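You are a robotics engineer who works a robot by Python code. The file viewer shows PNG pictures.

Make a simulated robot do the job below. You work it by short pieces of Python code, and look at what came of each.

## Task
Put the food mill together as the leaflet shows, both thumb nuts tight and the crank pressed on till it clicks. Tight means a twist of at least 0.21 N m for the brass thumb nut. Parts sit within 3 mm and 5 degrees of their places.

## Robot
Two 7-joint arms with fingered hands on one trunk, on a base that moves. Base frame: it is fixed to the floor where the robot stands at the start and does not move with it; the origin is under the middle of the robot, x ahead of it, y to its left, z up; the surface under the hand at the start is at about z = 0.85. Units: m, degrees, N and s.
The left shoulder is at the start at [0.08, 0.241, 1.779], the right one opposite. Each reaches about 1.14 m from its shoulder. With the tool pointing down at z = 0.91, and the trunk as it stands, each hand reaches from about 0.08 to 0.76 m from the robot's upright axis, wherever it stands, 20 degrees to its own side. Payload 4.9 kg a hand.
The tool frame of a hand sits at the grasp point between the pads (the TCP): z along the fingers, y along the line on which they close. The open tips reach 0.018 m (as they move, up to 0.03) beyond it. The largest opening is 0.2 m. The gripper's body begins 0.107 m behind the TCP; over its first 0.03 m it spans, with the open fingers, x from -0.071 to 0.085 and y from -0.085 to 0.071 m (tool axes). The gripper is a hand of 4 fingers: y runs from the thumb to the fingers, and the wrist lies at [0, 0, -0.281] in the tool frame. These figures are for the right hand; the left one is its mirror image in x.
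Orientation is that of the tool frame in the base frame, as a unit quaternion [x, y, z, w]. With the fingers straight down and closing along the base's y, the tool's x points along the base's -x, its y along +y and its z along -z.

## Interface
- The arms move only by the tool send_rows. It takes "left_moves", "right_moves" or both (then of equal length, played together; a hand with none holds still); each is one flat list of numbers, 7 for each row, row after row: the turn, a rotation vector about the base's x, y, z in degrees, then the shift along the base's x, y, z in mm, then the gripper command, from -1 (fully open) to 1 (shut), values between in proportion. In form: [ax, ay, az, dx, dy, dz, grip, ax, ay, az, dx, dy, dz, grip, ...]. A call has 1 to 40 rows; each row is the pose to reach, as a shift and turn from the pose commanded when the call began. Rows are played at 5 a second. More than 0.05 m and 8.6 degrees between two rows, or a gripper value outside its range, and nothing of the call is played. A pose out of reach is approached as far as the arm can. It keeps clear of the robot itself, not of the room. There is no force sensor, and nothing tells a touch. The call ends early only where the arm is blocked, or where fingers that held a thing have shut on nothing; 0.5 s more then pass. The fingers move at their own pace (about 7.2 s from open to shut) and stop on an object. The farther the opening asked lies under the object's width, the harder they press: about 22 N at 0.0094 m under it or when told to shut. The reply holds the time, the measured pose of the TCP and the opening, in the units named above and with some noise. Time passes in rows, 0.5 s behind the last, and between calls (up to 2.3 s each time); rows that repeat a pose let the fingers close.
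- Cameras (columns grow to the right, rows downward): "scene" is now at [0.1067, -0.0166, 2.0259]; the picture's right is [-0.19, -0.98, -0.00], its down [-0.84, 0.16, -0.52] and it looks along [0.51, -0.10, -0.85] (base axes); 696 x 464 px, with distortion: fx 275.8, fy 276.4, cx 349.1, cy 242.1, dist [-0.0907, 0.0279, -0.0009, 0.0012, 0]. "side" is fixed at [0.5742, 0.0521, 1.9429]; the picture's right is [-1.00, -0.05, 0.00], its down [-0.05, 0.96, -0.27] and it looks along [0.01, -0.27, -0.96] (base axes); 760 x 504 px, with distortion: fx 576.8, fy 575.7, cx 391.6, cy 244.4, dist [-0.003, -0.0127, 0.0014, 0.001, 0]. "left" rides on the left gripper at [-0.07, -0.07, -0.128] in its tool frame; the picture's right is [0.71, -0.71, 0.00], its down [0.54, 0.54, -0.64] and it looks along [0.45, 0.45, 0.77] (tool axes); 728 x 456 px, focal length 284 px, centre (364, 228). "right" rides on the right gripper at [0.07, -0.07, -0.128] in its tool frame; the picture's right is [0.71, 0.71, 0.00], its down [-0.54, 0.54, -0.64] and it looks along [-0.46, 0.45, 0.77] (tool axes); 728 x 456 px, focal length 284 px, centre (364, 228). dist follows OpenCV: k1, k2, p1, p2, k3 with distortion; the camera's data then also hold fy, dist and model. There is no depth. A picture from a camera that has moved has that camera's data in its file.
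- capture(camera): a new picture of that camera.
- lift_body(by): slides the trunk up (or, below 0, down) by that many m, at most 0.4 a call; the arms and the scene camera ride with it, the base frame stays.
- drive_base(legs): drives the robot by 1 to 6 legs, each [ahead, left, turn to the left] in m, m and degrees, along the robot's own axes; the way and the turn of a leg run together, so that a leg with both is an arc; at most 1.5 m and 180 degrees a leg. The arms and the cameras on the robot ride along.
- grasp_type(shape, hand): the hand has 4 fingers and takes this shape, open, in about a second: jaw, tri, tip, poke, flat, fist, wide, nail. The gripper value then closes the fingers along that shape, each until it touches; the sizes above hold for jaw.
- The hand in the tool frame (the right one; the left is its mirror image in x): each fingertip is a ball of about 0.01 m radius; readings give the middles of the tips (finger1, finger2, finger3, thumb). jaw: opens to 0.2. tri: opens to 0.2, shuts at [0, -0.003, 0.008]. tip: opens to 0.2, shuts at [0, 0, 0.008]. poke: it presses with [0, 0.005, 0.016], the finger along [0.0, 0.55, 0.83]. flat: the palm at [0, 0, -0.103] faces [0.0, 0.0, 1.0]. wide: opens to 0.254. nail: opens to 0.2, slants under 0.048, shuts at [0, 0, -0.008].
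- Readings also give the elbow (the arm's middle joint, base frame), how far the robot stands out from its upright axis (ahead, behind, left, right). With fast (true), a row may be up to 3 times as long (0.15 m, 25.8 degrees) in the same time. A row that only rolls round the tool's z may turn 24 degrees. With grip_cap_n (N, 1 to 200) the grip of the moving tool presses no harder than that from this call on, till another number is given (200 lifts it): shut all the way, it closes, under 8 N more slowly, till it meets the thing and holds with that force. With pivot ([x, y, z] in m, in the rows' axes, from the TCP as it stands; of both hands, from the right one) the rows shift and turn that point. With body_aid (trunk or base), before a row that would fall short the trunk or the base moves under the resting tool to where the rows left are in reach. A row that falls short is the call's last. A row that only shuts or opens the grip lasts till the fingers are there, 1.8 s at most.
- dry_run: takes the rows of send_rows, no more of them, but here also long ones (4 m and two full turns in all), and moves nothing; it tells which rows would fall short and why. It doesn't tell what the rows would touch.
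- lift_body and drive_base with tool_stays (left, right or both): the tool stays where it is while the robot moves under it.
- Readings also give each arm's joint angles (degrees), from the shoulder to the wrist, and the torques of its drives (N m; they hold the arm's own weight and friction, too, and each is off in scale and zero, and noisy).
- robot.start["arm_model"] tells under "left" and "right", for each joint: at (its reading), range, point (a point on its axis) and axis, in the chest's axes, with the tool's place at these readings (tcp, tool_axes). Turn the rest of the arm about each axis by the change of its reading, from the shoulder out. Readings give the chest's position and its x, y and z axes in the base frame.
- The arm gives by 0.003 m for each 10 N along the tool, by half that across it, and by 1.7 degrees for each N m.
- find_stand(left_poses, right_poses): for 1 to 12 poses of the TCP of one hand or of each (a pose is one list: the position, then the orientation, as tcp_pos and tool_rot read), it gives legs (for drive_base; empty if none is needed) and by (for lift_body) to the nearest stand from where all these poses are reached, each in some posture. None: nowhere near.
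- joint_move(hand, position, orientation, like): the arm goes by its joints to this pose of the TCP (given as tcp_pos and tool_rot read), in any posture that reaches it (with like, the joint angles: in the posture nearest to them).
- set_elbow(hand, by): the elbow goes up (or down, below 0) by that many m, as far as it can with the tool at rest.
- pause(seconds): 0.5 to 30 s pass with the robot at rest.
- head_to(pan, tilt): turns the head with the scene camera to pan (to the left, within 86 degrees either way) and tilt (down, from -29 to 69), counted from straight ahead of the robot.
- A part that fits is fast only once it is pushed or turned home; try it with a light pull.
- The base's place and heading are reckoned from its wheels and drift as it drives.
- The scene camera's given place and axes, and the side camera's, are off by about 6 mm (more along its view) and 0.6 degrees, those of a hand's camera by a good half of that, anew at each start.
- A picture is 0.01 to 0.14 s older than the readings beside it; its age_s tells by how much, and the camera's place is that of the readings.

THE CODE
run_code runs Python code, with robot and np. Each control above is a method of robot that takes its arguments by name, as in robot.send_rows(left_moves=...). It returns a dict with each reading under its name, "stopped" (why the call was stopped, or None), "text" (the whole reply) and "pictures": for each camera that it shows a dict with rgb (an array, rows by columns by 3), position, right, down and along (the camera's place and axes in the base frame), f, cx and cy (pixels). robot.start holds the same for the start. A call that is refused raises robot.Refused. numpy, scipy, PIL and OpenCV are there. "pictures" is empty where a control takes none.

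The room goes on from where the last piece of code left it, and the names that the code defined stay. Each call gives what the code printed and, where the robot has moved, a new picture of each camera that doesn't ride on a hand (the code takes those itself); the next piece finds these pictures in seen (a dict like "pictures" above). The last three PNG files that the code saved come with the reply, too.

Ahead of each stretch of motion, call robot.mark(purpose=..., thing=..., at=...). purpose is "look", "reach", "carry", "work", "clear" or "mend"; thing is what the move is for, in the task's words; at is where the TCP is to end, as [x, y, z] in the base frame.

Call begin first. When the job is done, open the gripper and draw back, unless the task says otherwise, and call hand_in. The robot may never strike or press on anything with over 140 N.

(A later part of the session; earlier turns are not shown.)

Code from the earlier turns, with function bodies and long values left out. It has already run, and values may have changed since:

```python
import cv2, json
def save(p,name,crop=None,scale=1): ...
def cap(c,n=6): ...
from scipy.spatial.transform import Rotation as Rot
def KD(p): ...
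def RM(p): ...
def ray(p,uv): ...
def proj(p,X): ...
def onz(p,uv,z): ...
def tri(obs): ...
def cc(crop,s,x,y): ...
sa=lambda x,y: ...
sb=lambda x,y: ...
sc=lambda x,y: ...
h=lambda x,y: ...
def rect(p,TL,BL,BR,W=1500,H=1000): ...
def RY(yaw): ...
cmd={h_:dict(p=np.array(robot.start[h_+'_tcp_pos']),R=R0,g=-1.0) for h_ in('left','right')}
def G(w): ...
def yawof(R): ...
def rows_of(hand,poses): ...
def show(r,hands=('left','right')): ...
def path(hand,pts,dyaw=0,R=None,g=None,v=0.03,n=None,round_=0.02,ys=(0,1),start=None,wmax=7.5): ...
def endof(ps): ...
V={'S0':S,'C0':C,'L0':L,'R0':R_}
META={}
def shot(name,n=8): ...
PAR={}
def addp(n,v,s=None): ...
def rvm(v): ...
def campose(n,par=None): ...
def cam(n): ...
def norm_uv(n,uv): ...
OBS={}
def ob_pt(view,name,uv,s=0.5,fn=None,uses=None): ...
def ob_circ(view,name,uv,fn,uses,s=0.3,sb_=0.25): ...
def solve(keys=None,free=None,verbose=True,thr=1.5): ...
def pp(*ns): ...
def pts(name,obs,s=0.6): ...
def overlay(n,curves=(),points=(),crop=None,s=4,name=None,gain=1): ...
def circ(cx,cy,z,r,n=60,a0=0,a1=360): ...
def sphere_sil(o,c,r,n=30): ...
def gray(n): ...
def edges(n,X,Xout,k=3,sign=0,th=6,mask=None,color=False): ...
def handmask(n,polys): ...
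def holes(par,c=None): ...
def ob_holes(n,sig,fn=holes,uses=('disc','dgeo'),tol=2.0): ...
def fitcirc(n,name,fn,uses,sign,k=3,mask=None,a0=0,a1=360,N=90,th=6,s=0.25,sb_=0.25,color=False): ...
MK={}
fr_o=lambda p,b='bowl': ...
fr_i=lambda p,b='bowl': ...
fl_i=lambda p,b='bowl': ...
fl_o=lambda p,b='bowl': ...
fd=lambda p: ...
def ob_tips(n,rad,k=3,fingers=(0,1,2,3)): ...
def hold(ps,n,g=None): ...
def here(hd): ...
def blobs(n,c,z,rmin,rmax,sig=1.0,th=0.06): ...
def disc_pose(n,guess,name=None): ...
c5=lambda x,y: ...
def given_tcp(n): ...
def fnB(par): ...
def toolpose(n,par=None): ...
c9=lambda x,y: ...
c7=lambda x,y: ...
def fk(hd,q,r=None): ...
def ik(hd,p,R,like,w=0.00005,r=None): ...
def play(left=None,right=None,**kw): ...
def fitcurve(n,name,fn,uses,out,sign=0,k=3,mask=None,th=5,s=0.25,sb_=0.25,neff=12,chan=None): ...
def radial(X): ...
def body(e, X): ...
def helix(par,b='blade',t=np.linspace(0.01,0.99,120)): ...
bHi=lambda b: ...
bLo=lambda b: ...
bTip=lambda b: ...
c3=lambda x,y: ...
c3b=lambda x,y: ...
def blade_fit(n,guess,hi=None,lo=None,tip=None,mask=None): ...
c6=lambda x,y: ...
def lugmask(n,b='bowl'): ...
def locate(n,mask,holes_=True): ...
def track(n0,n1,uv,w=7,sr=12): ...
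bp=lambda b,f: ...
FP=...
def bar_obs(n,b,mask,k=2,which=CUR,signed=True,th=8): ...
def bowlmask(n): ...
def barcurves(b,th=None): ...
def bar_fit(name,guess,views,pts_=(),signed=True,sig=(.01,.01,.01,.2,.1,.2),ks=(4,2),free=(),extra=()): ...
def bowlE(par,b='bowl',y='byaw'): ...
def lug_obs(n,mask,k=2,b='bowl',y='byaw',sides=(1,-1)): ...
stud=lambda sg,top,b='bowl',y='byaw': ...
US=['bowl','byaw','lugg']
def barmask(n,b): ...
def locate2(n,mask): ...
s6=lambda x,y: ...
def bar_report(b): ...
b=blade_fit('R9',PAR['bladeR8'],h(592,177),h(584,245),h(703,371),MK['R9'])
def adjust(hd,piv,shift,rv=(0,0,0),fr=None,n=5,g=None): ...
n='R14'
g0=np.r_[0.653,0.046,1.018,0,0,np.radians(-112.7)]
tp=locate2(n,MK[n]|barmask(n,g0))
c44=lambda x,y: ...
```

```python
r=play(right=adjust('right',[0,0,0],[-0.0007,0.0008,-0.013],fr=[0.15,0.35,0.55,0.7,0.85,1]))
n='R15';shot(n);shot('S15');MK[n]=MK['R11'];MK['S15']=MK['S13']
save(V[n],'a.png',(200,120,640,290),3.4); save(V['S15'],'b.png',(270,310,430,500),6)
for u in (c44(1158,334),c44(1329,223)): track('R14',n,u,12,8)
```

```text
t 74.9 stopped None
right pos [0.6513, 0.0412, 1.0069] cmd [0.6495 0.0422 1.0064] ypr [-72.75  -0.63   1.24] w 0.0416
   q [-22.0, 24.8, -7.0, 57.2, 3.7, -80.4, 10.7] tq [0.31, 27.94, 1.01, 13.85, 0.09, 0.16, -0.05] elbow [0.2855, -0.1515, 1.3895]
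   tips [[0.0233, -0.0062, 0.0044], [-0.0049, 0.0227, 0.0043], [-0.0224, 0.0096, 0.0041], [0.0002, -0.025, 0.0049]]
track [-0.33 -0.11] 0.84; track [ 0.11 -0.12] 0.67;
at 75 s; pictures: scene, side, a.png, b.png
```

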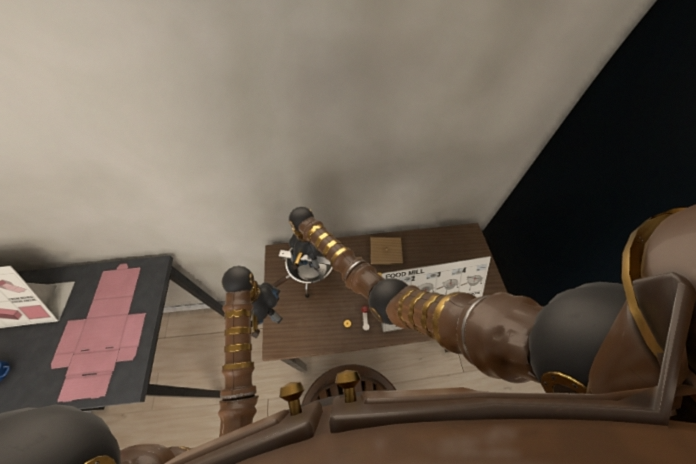

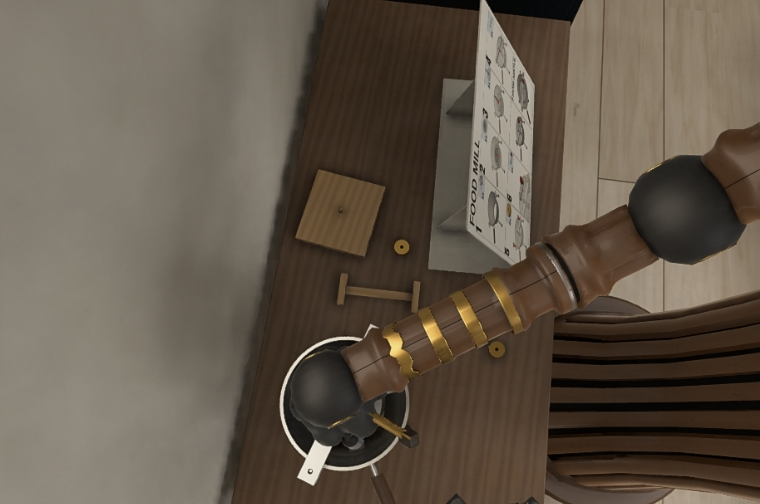

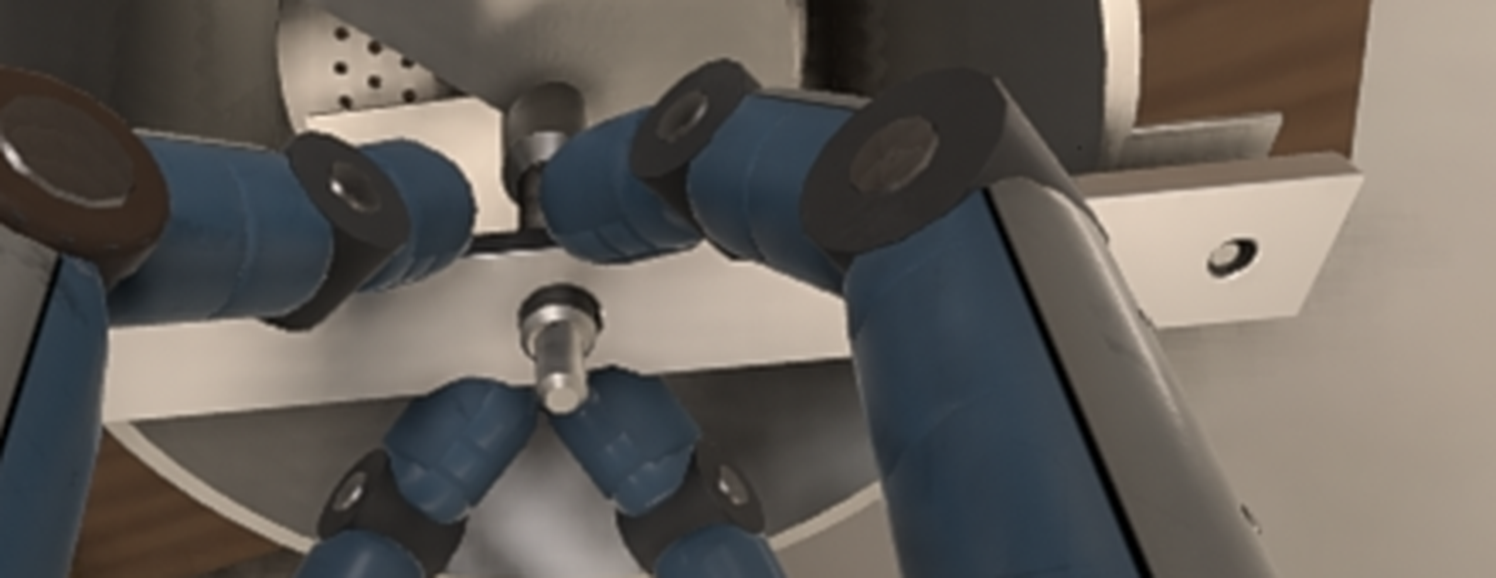

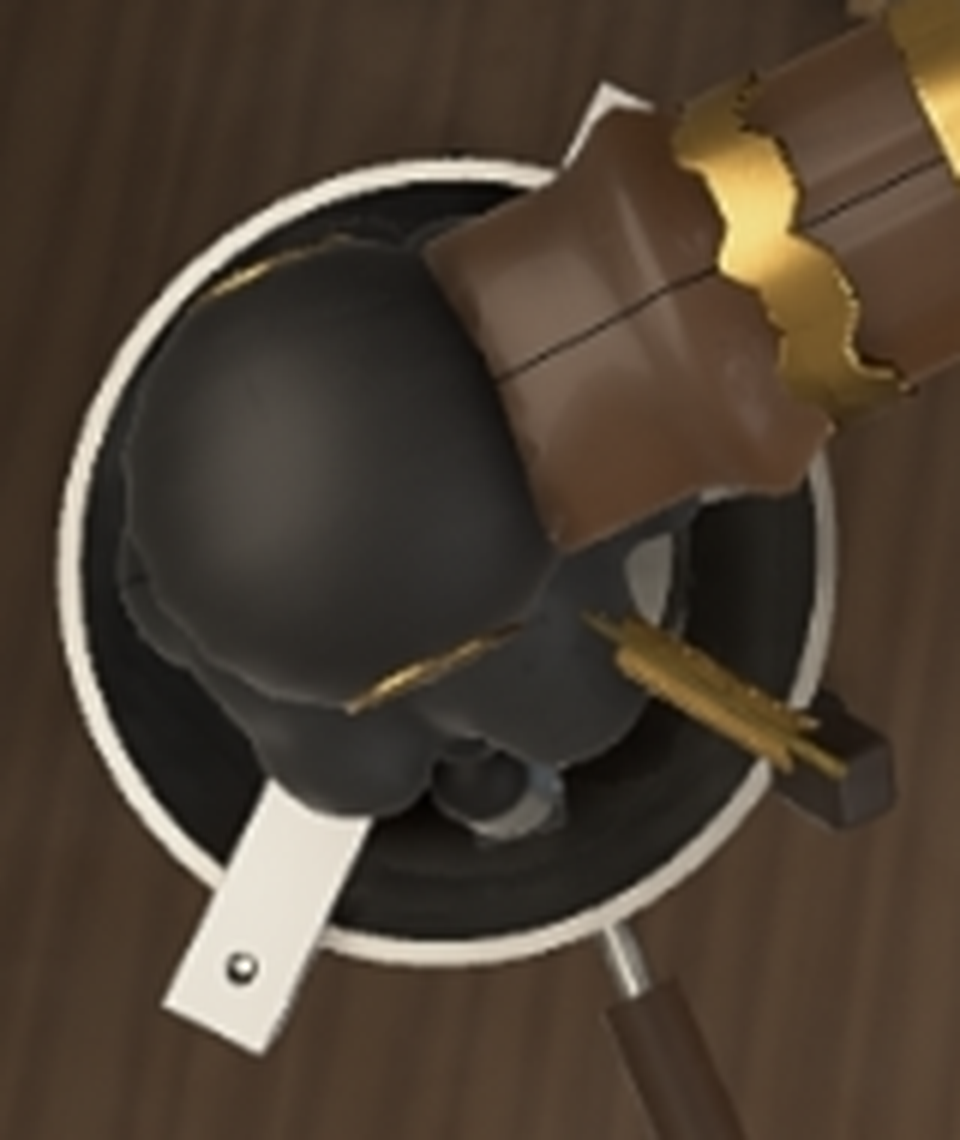

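```python
r=play(right=adjust('right',[0,0,0],[0,0,-0.0142],fr=[0.25,0.55,0.8,0.93,1]))
n='R16';shot(n);MK[n]=MK['R11']
save(V[n],'a.png',(200,120,640,290),3.4)
for u in (c44(1329,223),): track('R14',n,u,12,8)
def nutc(c,R=0.0155,hs=(0,0.010,0.015)): return [circ(c[0],c[1],c[2]-z,R,24) for z in hs]
def zoom(n,X,w,s,curves=(),points=(),gain=1.4):
    u=proj(cam(n),X).round(); return overlay(n,curves,points,(u[0]-w,u[1]-w,u[0]+w,u[1]+w),s,gain=gain)
save(np.vstack([np.hstack([zoom(v,PAR[k],w,240/w,nutc(PAR[k]) if ov else ()) for v,k,w in(('R11','nutN',40),('L4','nutF',24),('R13','nutF',30))]) for ov in(0,1)]),'b.png')
print('support tip',onz(cam('S13'),(439,227.5),0.853),onz(cam('R13'),h(78,266),0.853))
```

```text
t 76.4 stopped None
right pos [0.6494, 0.0414, 0.9947] cmd [0.6495 0.0422 0.9922] ypr [-72.91  -0.7    1.33] w 0.0417
   q [-22.2, 25.4, -7.0, 54.4, 3.9, -78.3, 10.6] tq [0.22, 25.86, 0.65, 11.62, 0.13, 0.4, -0.05] elbow [0.2911, -0.1498, 1.3928]
   tips [[0.0233, -0.0062, 0.0044], [-0.0049, 0.0227, 0.0043], [-0.0224, 0.0096, 0.0041], [0.0002, -0.025, 0.0049]]
track [-0.23 -0.17] 0.51; support tip [ 0.499  -0.2922  0.853 ] [ 0.5043 -0.2909  0.853 ]
at 76 s; pictures: scene, side, a.png, b.png
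```

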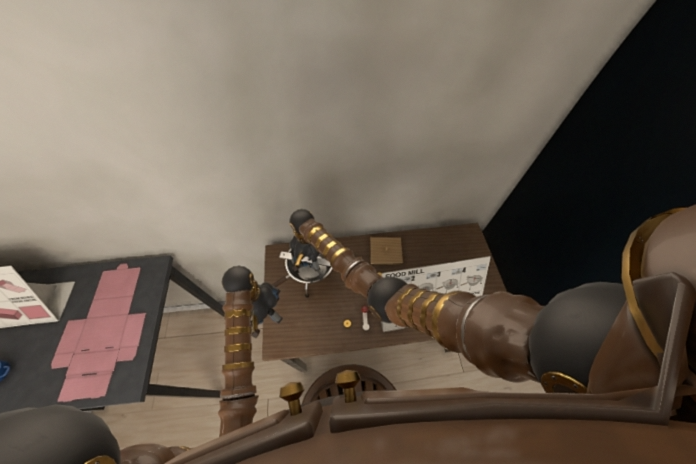

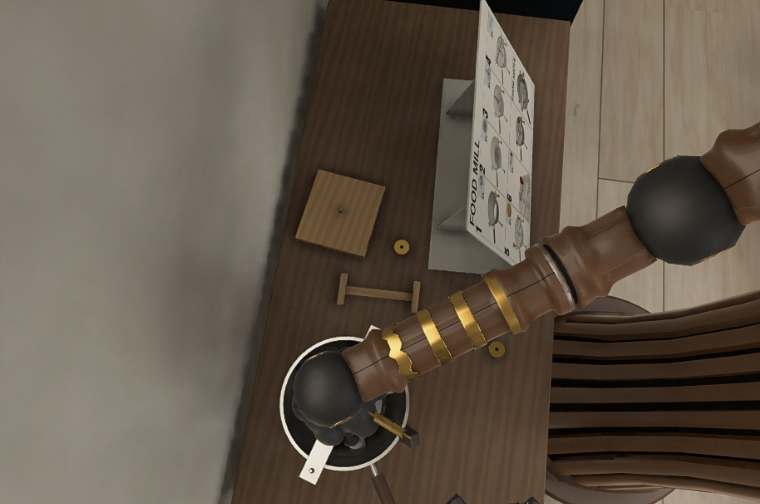

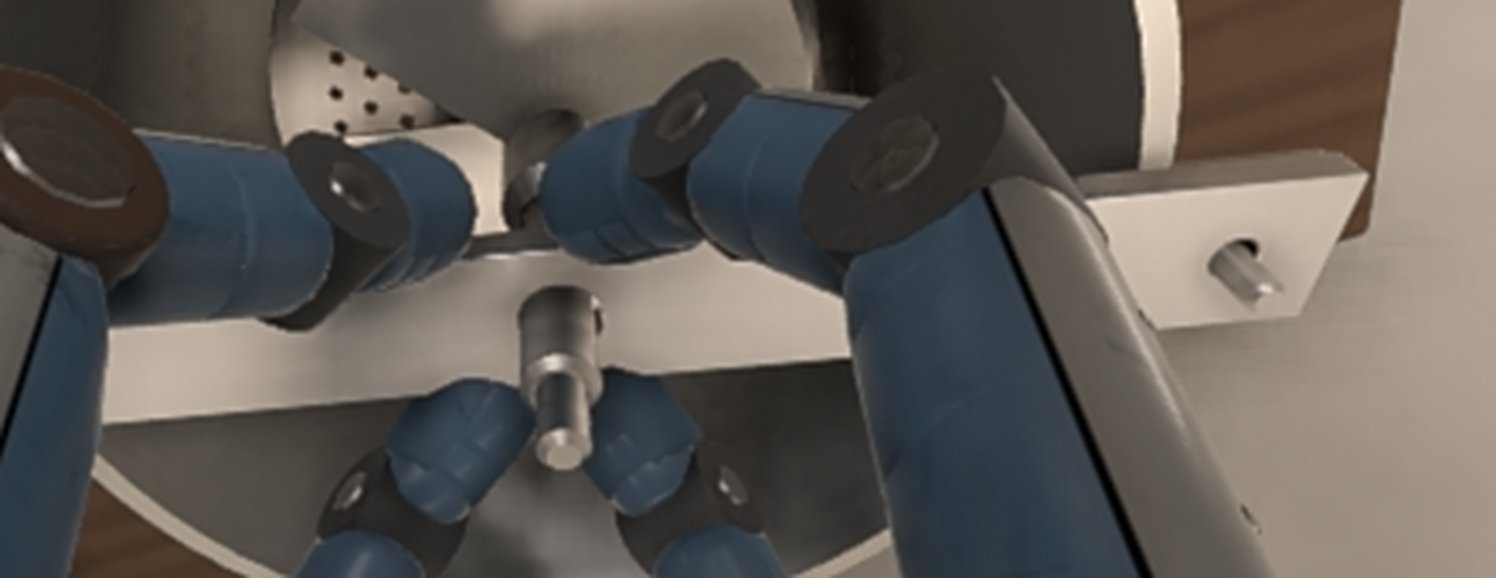

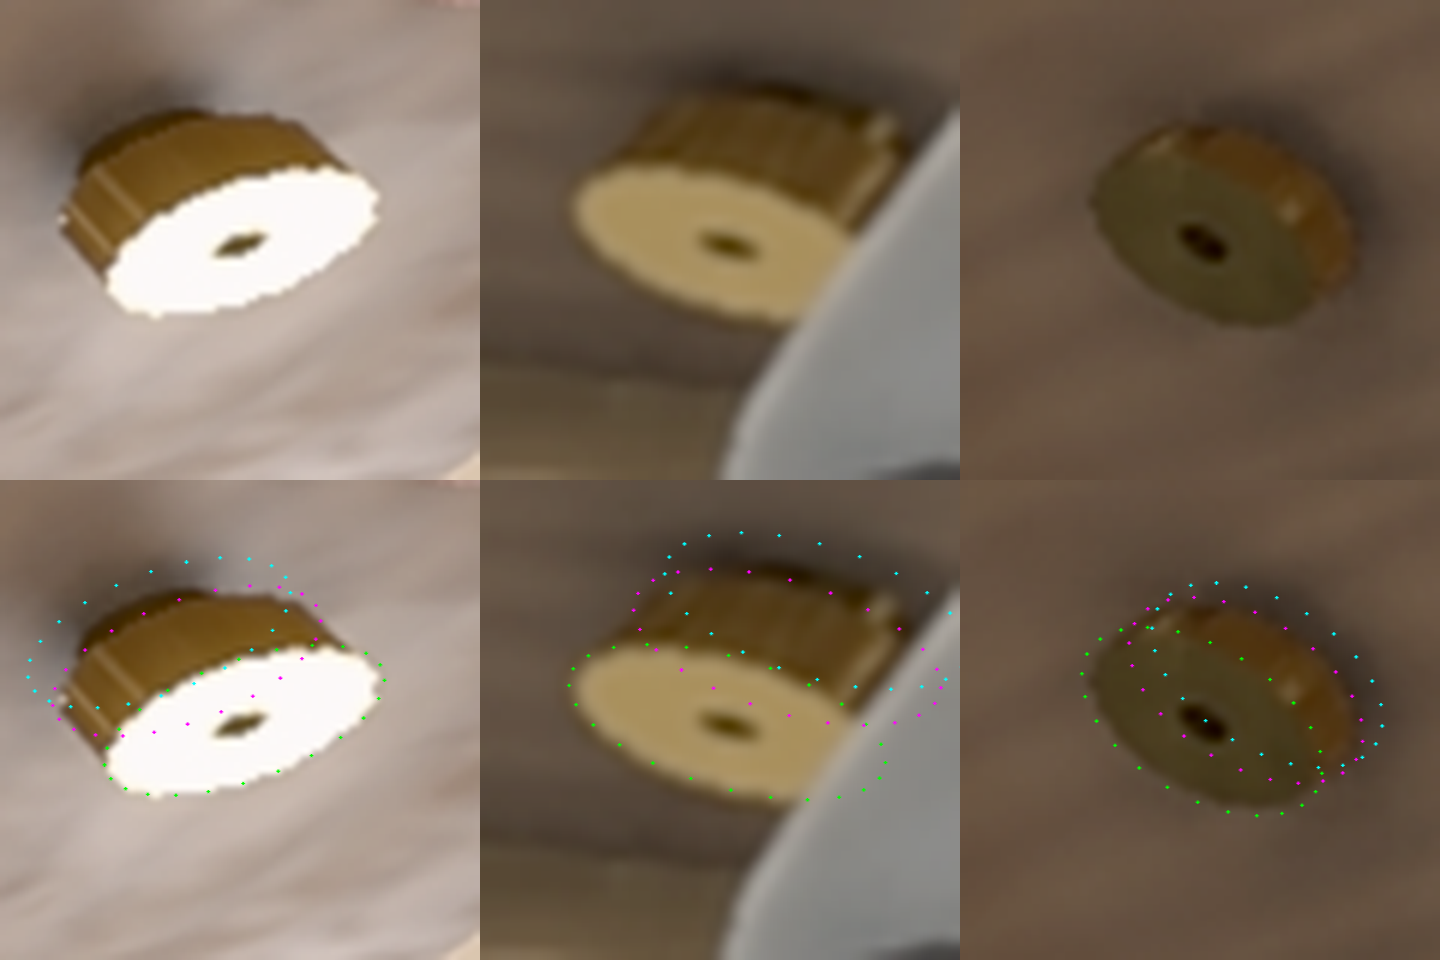

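```python
p0=cmd['right']['p'].copy()
robot.mark(purpose='clear',thing='bridge',at=[0.65,0.042,1.06])
ps=hold(here('right'),1,G(0.066))[1:]+path('right',[p0+[0,0,0.068]],R=RY(-72),g=G(0.066),v=0.025)
r=play(right=ps,quiet=True)
shot('R17')
robot.mark(purpose='reach',thing='thumb nut',at=[0.5714,-0.2468,0.869])
ps=path('right',[(0.64,0.0,1.072),(0.578,-0.243,1.065),(0.5714,-0.2468,0.99),(0.5714,-0.2468,0.925)],dyaw=137,g=G(0.052),v=0.035,ys=(0.0,0.66),round_=0.02,wmax=8.3)
play(right=ps+path('right',[(0.5714,-0.2468,0.866)],start=endof(ps)),dry=True)
q1,e=ik('right',np.array([0.5714,-0.2468,0.868]),RY(65),np.array([5,15,-15,55,5,-68,-150.])); J=fk('right',q1)[2]; print(q1.round(0),J[4],J[5])
a=(J[4]-J[5])/np.linalg.norm(J[4]-J[5]); e_=np.array([-0.035,-1,0]); nn=np.cross(a,e_); print('forearm axis to leaflet top',abs((PAR['lfTL']-J[5])@nn/np.linalg.norm(nn)))
r=play(right=ps)
shot('R18');shot('S18');shot('C18')
overlay('R18',nutc(PAR['nutF'],hs=(0,)),[PAR['plate'],PAR['blk3']],None,2,'a.png');
overlay('S18',[circ(*f(PAR)) for f in(fr_o,)],[],(270,310,430,500),6,'b.png');
```

```text
34 rows: every row is in reach
right fingertips at the last pose, as now bent (base frame): [[0.554, -0.285, 0.858], [0.532, -0.229, 0.858], [0.59, -0.208, 0.858], [0.609, -0.265, 0.858]]
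[  10.   12.  -13.   55.    3.  -67. -154.] [ 0.3136 -0.251   1.2598] [ 0.5713 -0.2468  1.1487]
forearm axis to leaflet top 0.0692045608095521
t 86.3 stopped None
right pos [0.5718, -0.2471, 0.9233] cmd [ 0.5714 -0.2468  0.925 ] ypr [64.68  0.28  0.23] w 0.0515
   q [12.5, 7.4, -13.8, 69.8, 2.0, -77.0, -154.0] tq [0.0, 18.09, 0.41, 12.8, 0.0, 0.05, 0.0] elbow [0.1746, -0.2529, 1.3435]
   tips [[0.0362, -0.0008, 0.0079], [0.0007, 0.0345, 0.008], [-0.0344, 0.0001, 0.0072], [0.0006, -0.0347, 0.0075]]
at 86 s; pictures: scene, side, a.png, b.png
```

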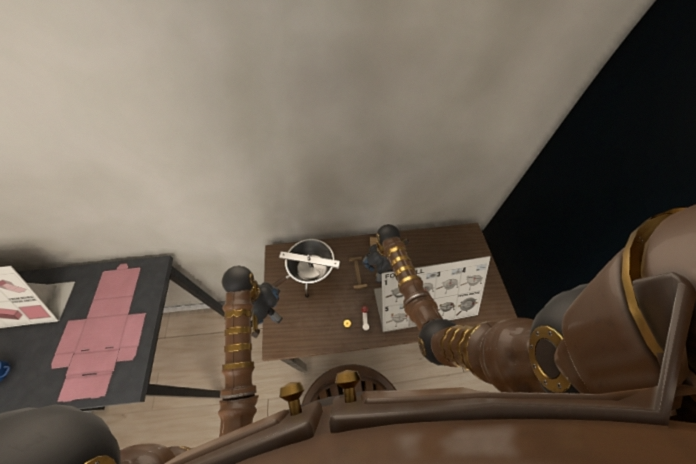

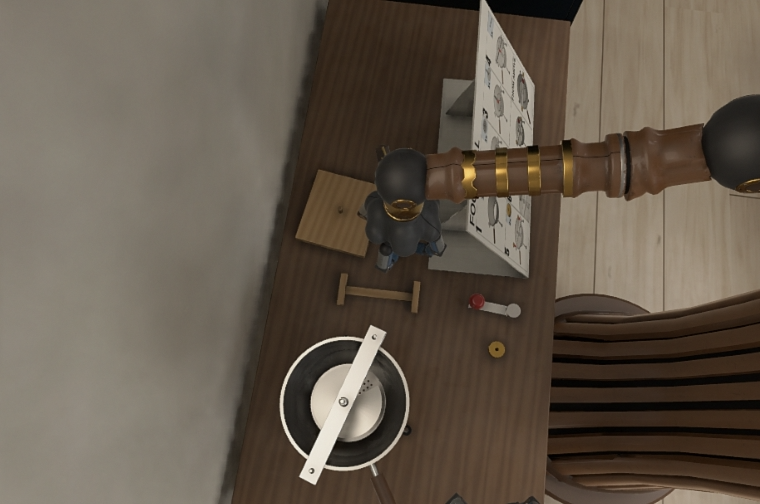

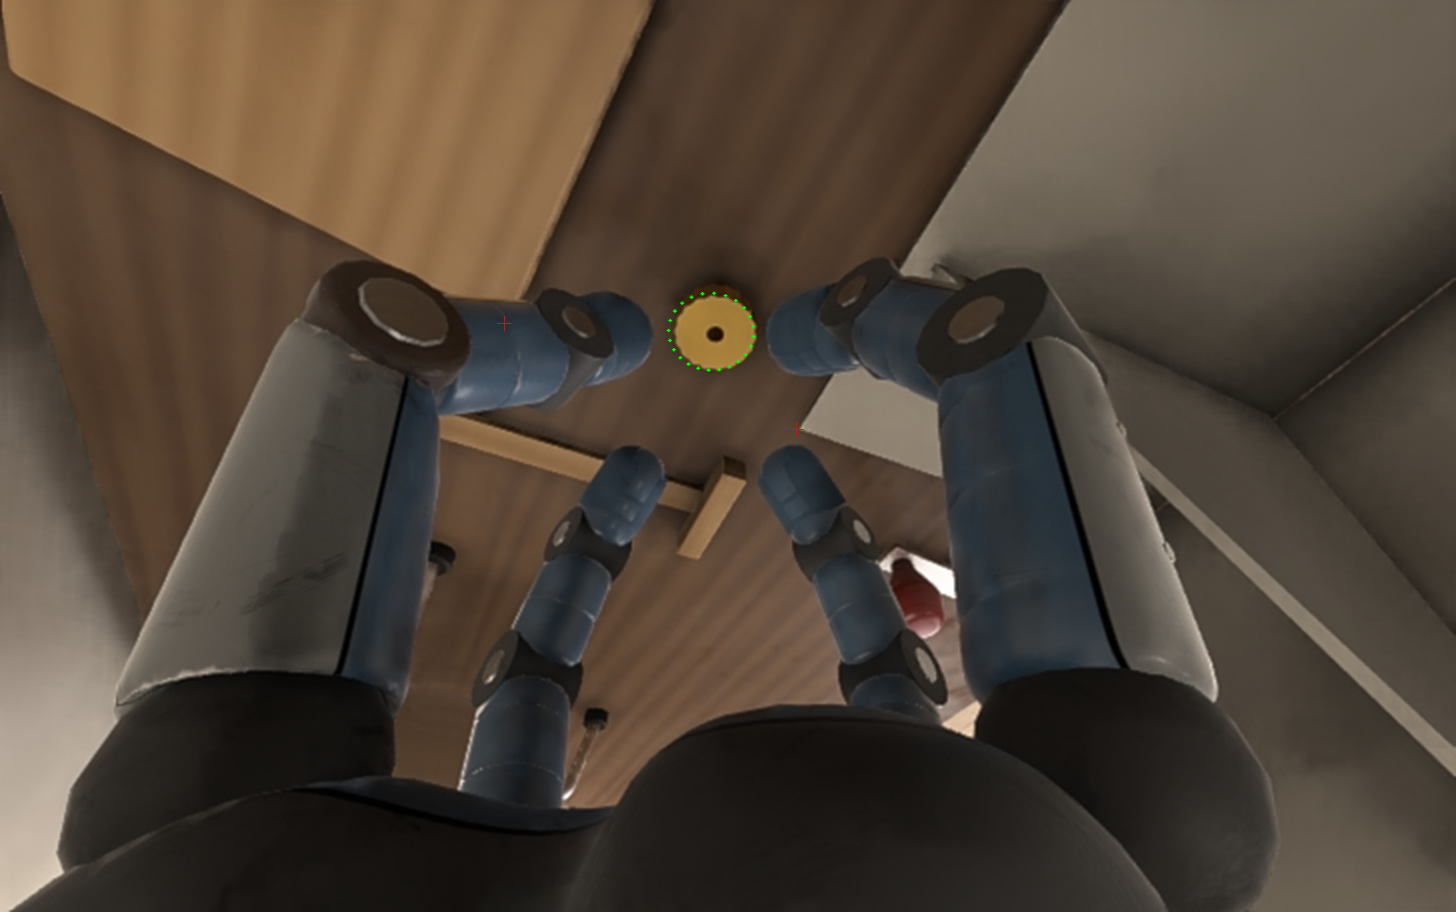

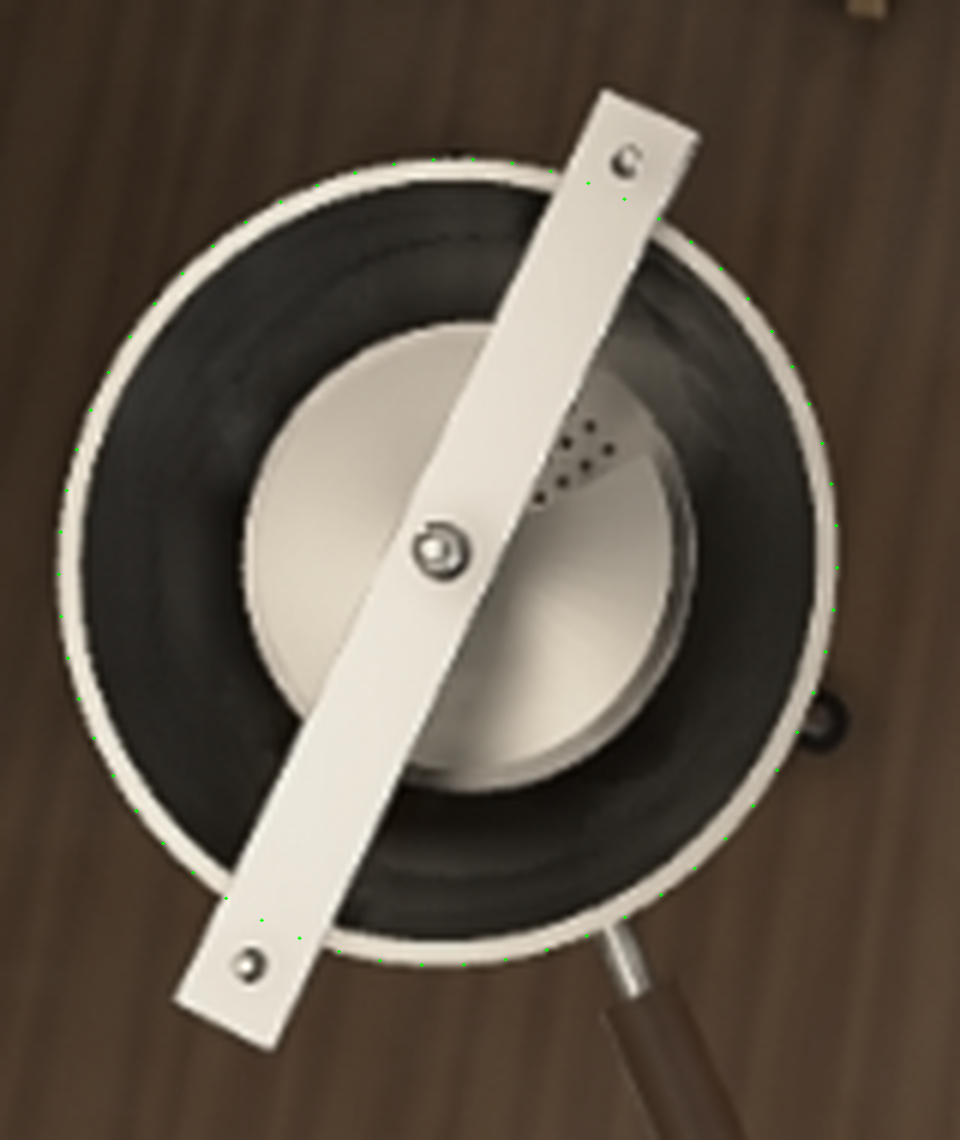

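```python
pts('nutF',{'R18':h(715,334)},0.4); pts('plate',{'R18':h(800,429)})
solve([('R18','nutF'),('R18','plate')],['vR18'])
off=toolpose('R18')[0]-cmd['right']['p']; print(off)
tg=np.array([0.5714,-0.2468,0.8683])-off*np.array([0.8,0.8,0.3])
ps=path('right',[tg+[0,0,0.025],tg],g=G(0.044),v=0.016,round_=0.008)
r=play(right=hold(ps,2,G(0.0235)))
shot('R19')
overlay('R19',nutc(PAR['nutF'],0.015,hs=(0,)),[PAR['plate'],PAR['blk3']],(240,120,480,300),6,'a.png');
print(toolpose('R19')[0])
```

```text
rms 0.65 it 2
[ 0.0008 -0.0008 -0.0003]
t 89.0 stopped None
right pos [0.5705, -0.2466, 0.8677] cmd [ 0.5708 -0.2462  0.8684] ypr [64.68  0.28  0.23] w 0.0318
   q [11.4, 10.9, -14.3, 56.9, 3.1, -67.5, -153.3] tq [0.14, 19.07, 0.67, 12.32, 0.01, -0.01, -0.01] elbow [0.2034, -0.2569, 1.3492]
   tips [[0.0202, 0.001, 0.0052], [0.0005, 0.0206, 0.0055], [-0.0202, -0.0002, 0.0046], [-0.0002, -0.0212, 0.0065]]
[ 0.5703 -0.247   0.8688]
at 89 s; pictures: scene, side, a.png
```

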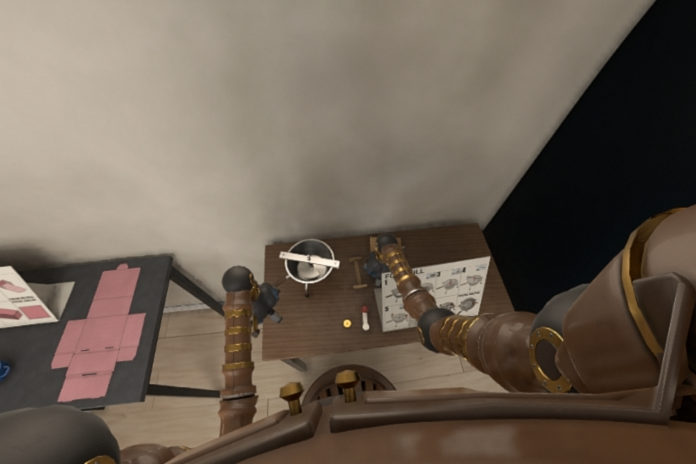

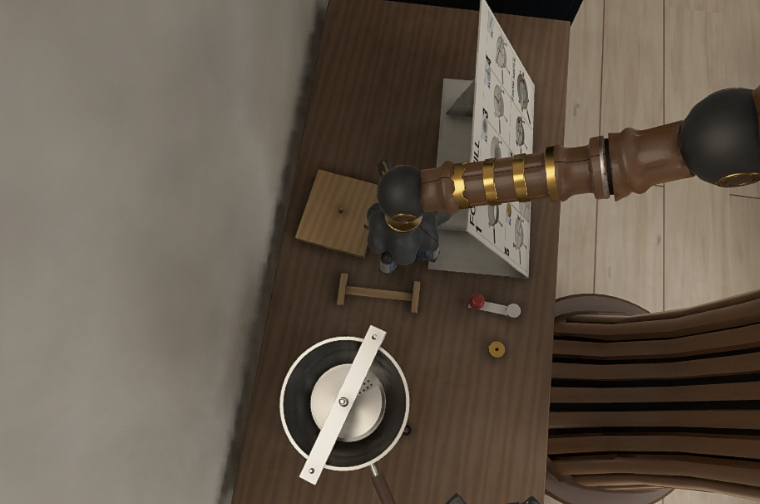

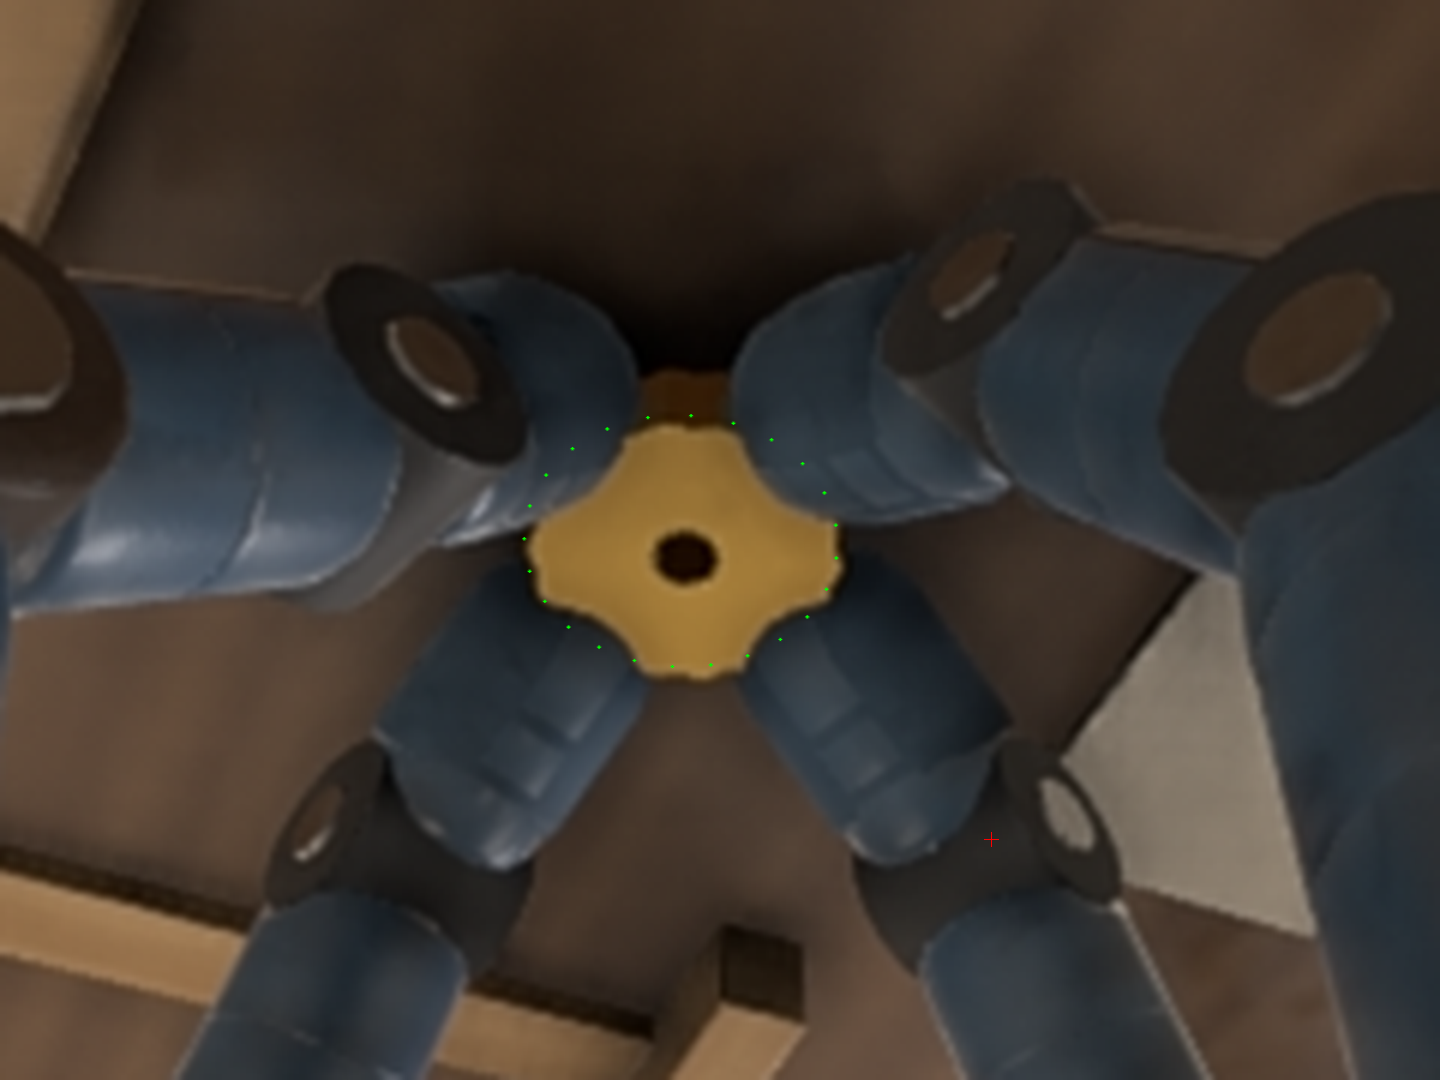

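```python
robot.mark(purpose='carry',thing='thumb nut',at=[0.6097,-0.0572,1.018])
p0=cmd['right']['p'].copy(); cN=lambda x,y:cc((240,120),6,x,y)
r=play(right=path('right',[p0+[0,0,0.035]],v=0.012),quiet=True)
shot('R20'); u=track('R19','R20',cN(686,557),10,8); assert np.abs(u-cN(686,557)).max()<2.5
ps=path('right',[(0.575,-0.235,1.0),(0.597,-0.12,1.065),(0.6097,-0.0572,1.058)],dyaw=17,v=0.035,round_=0.025)
play(right=ps,dry=True)
r=play(right=ps); print([ (k,r[k]) for k in r if 'allow' in k])
shot('R21');shot('S21'); u=track('R19','R21',cN(686,557),10,8)
addp('barS',np.r_[PAR['bowl']+[0,0,.008],0,0,PAR['byaw']],np.array([.001,.001,.0002,.002,.002,.01]))
MK['S18']=np.zeros((504,760),bool); MK['S18'][360:445]=True
solve(bar_obs('S18','barS',MK['S18'],2,['e+','x+','x-']),['barS']); pp('barS')
overlay('R21',barcurves('barS')+[circ(*f(PAR)) for f in(fr_o,fr_i)],[stud(1,1)(PAR)],None,2,'a.png');
overlay('R21',[],[],(240,100,480,280),6,'b.png');
```

```text
track [-0.05 -0.04] 1.0; 11 rows: every row is in reach
right fingertips at the last pose, as now bent (base frame): [[0.607, -0.077, 1.053], [0.59, -0.054, 1.053], [0.612, -0.037, 1.053], [0.63, -0.06, 1.052]]
t 93.0 stopped None
right pos [0.6097, -0.0559, 1.0589] cmd [ 0.6097 -0.0572  1.058 ] ypr [81.81  0.01 -0.16] w 0.0318
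   q [-1.3, 14.2, -23.2, 80.8, 5.3, -93.8, -147.6] tq [0.73, 21.37, 1.89, 13.86, 0.05, 0.15, -0.08] elbow [0.2264, -0.2216, 1.3545]
   tips [[0.0202, 0.001, 0.0052], [0.0005, 0.0206, 0.0055], [-0.0202, -0.0002, 0.0046], [-0.0002, -0.0212, 0.0065]]
[("right joints allow a turn about the tool's z of", [330.0, -30.0])]
track [-0.03 -0.02] 0.98; rms 0.24 it 2
barS [ 0.653   0.0466  0.9924  0.      0.     -1.9596] +- [0.4 0.4 0.2 2.  2.  2.2]
at 93 s; pictures: scene, side, a.png, b.png
```

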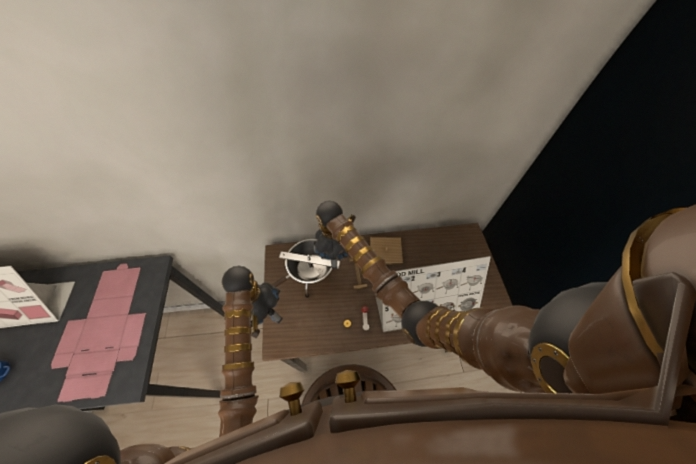

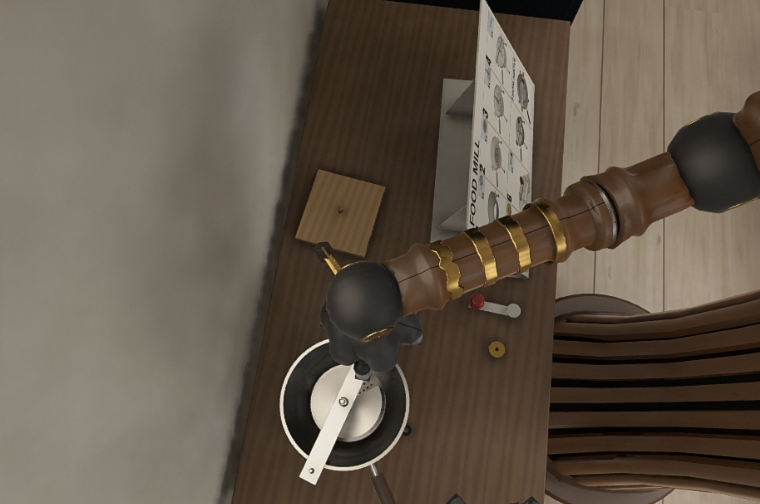

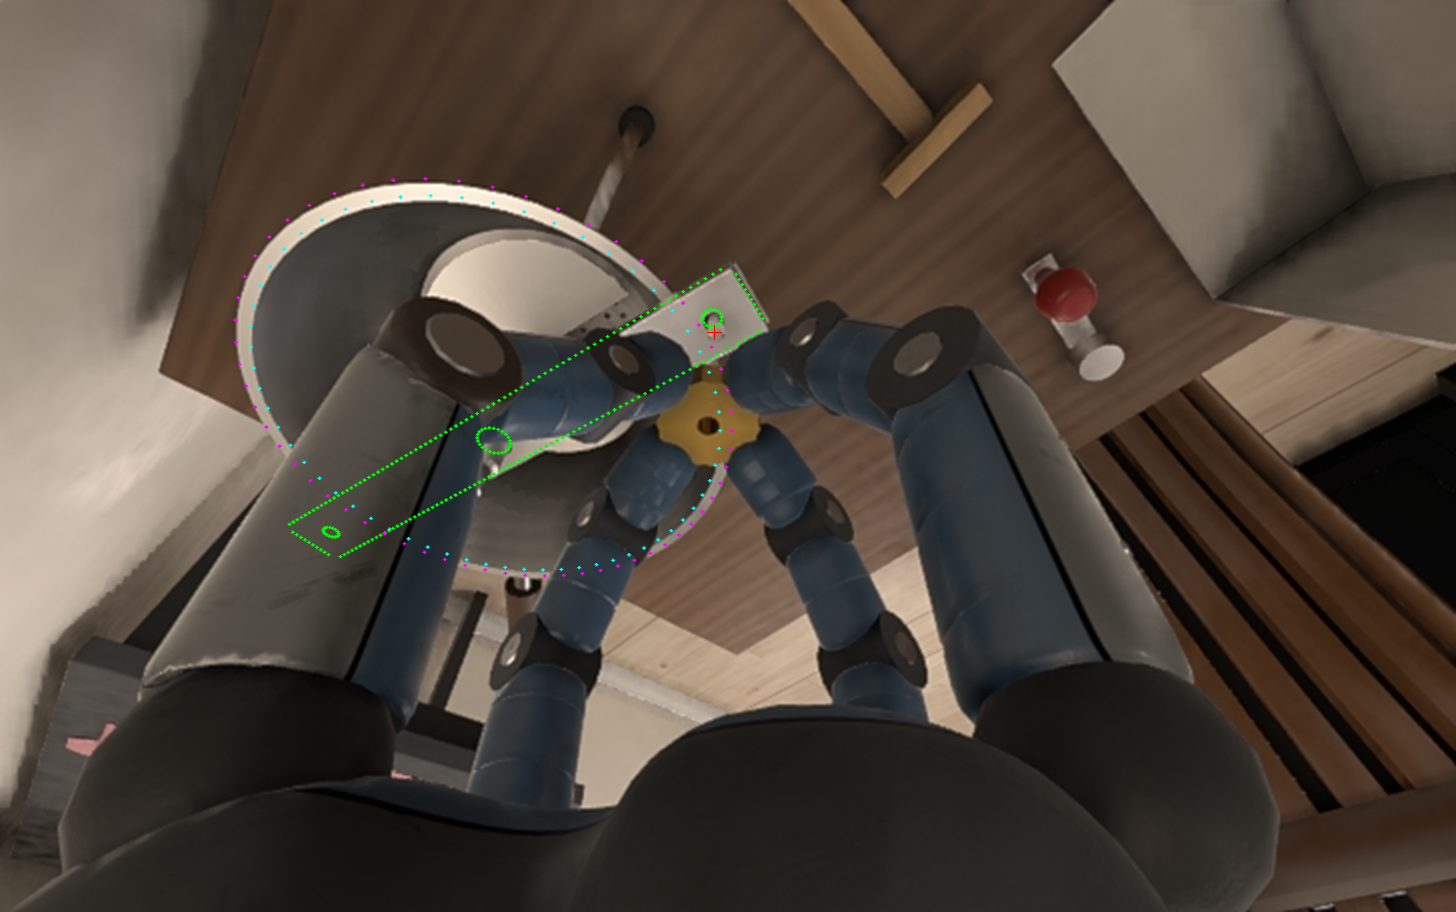

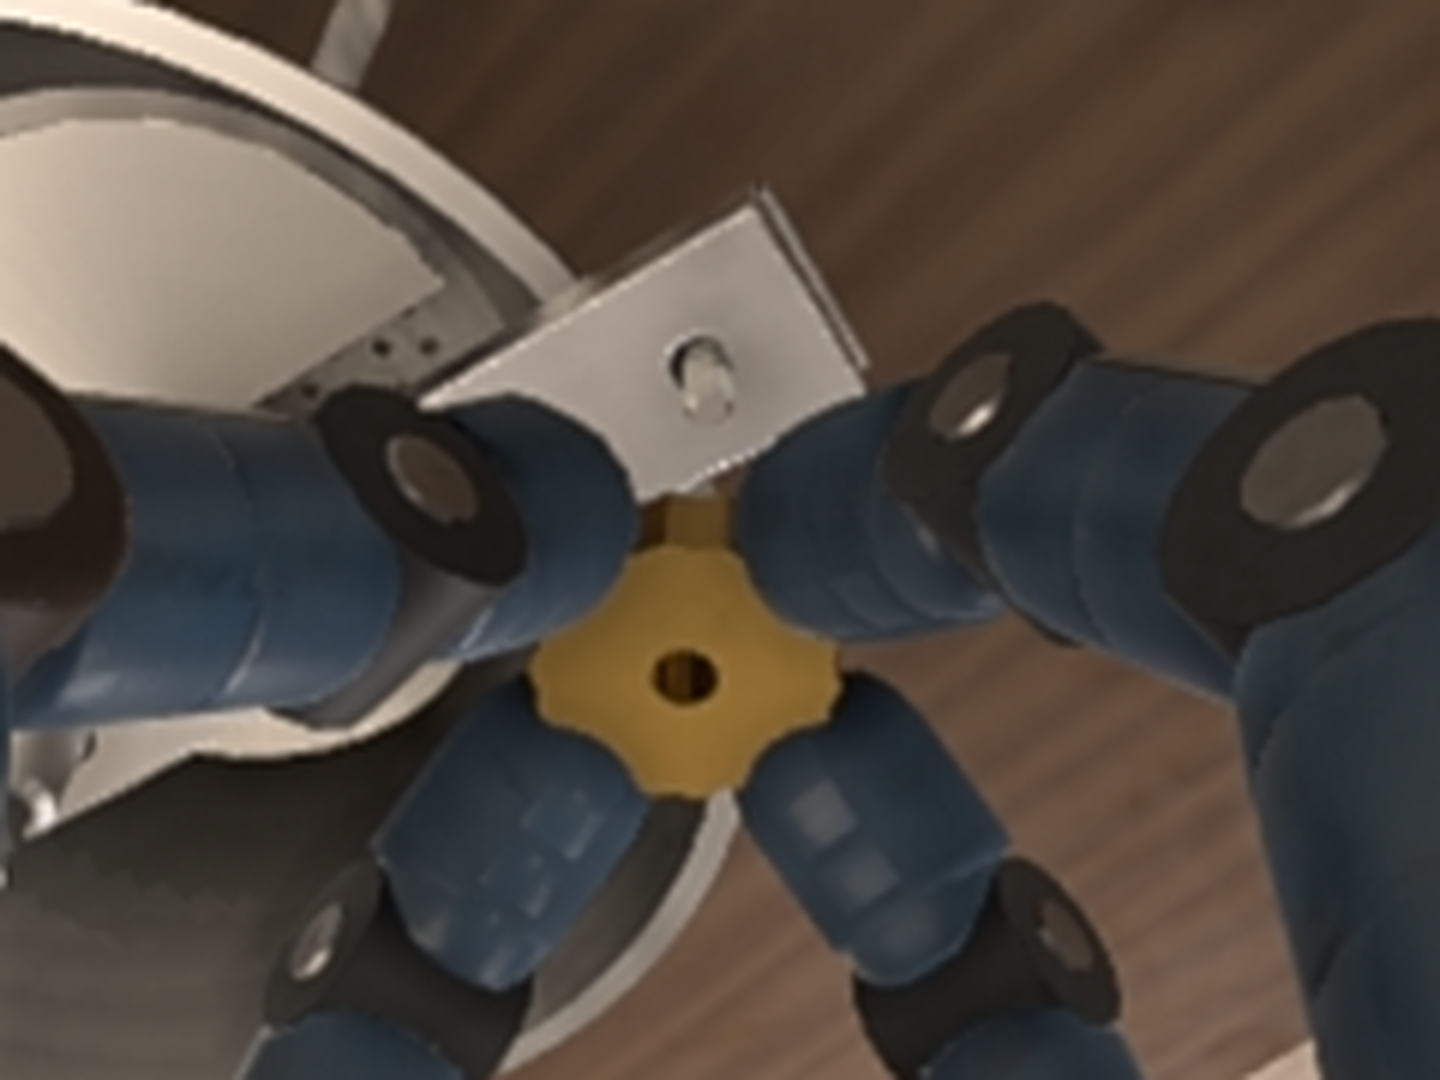

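```python
n='R21'; cM=lambda x,y:cc((240,100),6,x,y)
HR4=[[(135,690),(365,345),(410,295),(500,305),(520,330),(660,328),(700,362),(725,360),(790,315),(830,298),(975,305),(1195,670),(965,725),(890,430),(765,425),(850,510),(930,705),(820,700),(765,540),(720,470),(700,470),(660,550),(580,810),(470,795),(490,660),(570,510),(650,425),(485,452),(405,730),(395,790),(60,790)]]
MK[n]=handmask(n,HR4)
def locate3(n,mask,b='barS',which=('e+','e-','x+','x-')):
    locate(n,mask|barmask(n,PAR[b]),False)
    keys=[k for k in OBS if k[0]==n and k[1] in('rimo','rimi','plate','studLt','studRt','hub')]
    keys+=bar_obs(n,b,mask,1.5,which)
    solve(keys,['v'+n]); tp,Rt=toolpose(n); print(n,'tcp',tp,'fit-cmd',((tp-META[n]['cp'])*1000).round(1),yawof(Rot.from_matrix(Rt)).round(2)); return tp,Rt
pts('plate',{n:h(1052,65)}); pts('hub',{n:h(1102,363)}); ob_pt(n,'studRt',cM(707,404),0.4,stud(1,1),US)
tp,Rt=locate3(n,MK[n],which=())
def nut_in_hand(n,uv,c=(0,0)):
    tp,Rt=toolpose(n); o,d=ray(cam(n),uv); o=Rt.T@(o-tp); d=Rt.T@d; s=((np.array(c)-o[:2])@d[:2])/(d[:2]@d[:2]); return o+s*d
nh=nut_in_hand(n,cM(686,677),(0,-0.0003)); print('nut top in tool',nh)
nb=tp+Rt@(nh+[0,0,0.015]); print('nut bottom - stud top',((nb-stud(1,1)(PAR))*1000).round(1), onz(cam(n),cM(707,404),1.003))
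overlay(n,barcurves('barS')+[circ(*f(PAR),200) for f in(fr_o,fr_i)]+[tp+(circ(*nh,r_,24)+[0,0,z])@Rt.T for r_,z in((.015,0),(.015,.01))],[stud(1,1)(PAR)],(300,115,420,245),8,'b.png');
```

```text
rms 0.32 it 1
R21 fit-cmd [0.5 0.9 0.6] read-cmd [0.  1.3 0.9] cam-cmd [-0.9  2.1  1.4]
rms 0.34 it 2
R21 tcp [ 0.6101 -0.0561  1.0584] fit-cmd [0.4 1.1 0.4] [81.7   0.07 -0.27]
nut top in tool [-0.0002 -0.0005  0.002 ]
nut bottom - stud top [ 1.   1.1 38.4] [ 0.6099 -0.0575  1.003 ]
at 93 s; pictures: b.png
```

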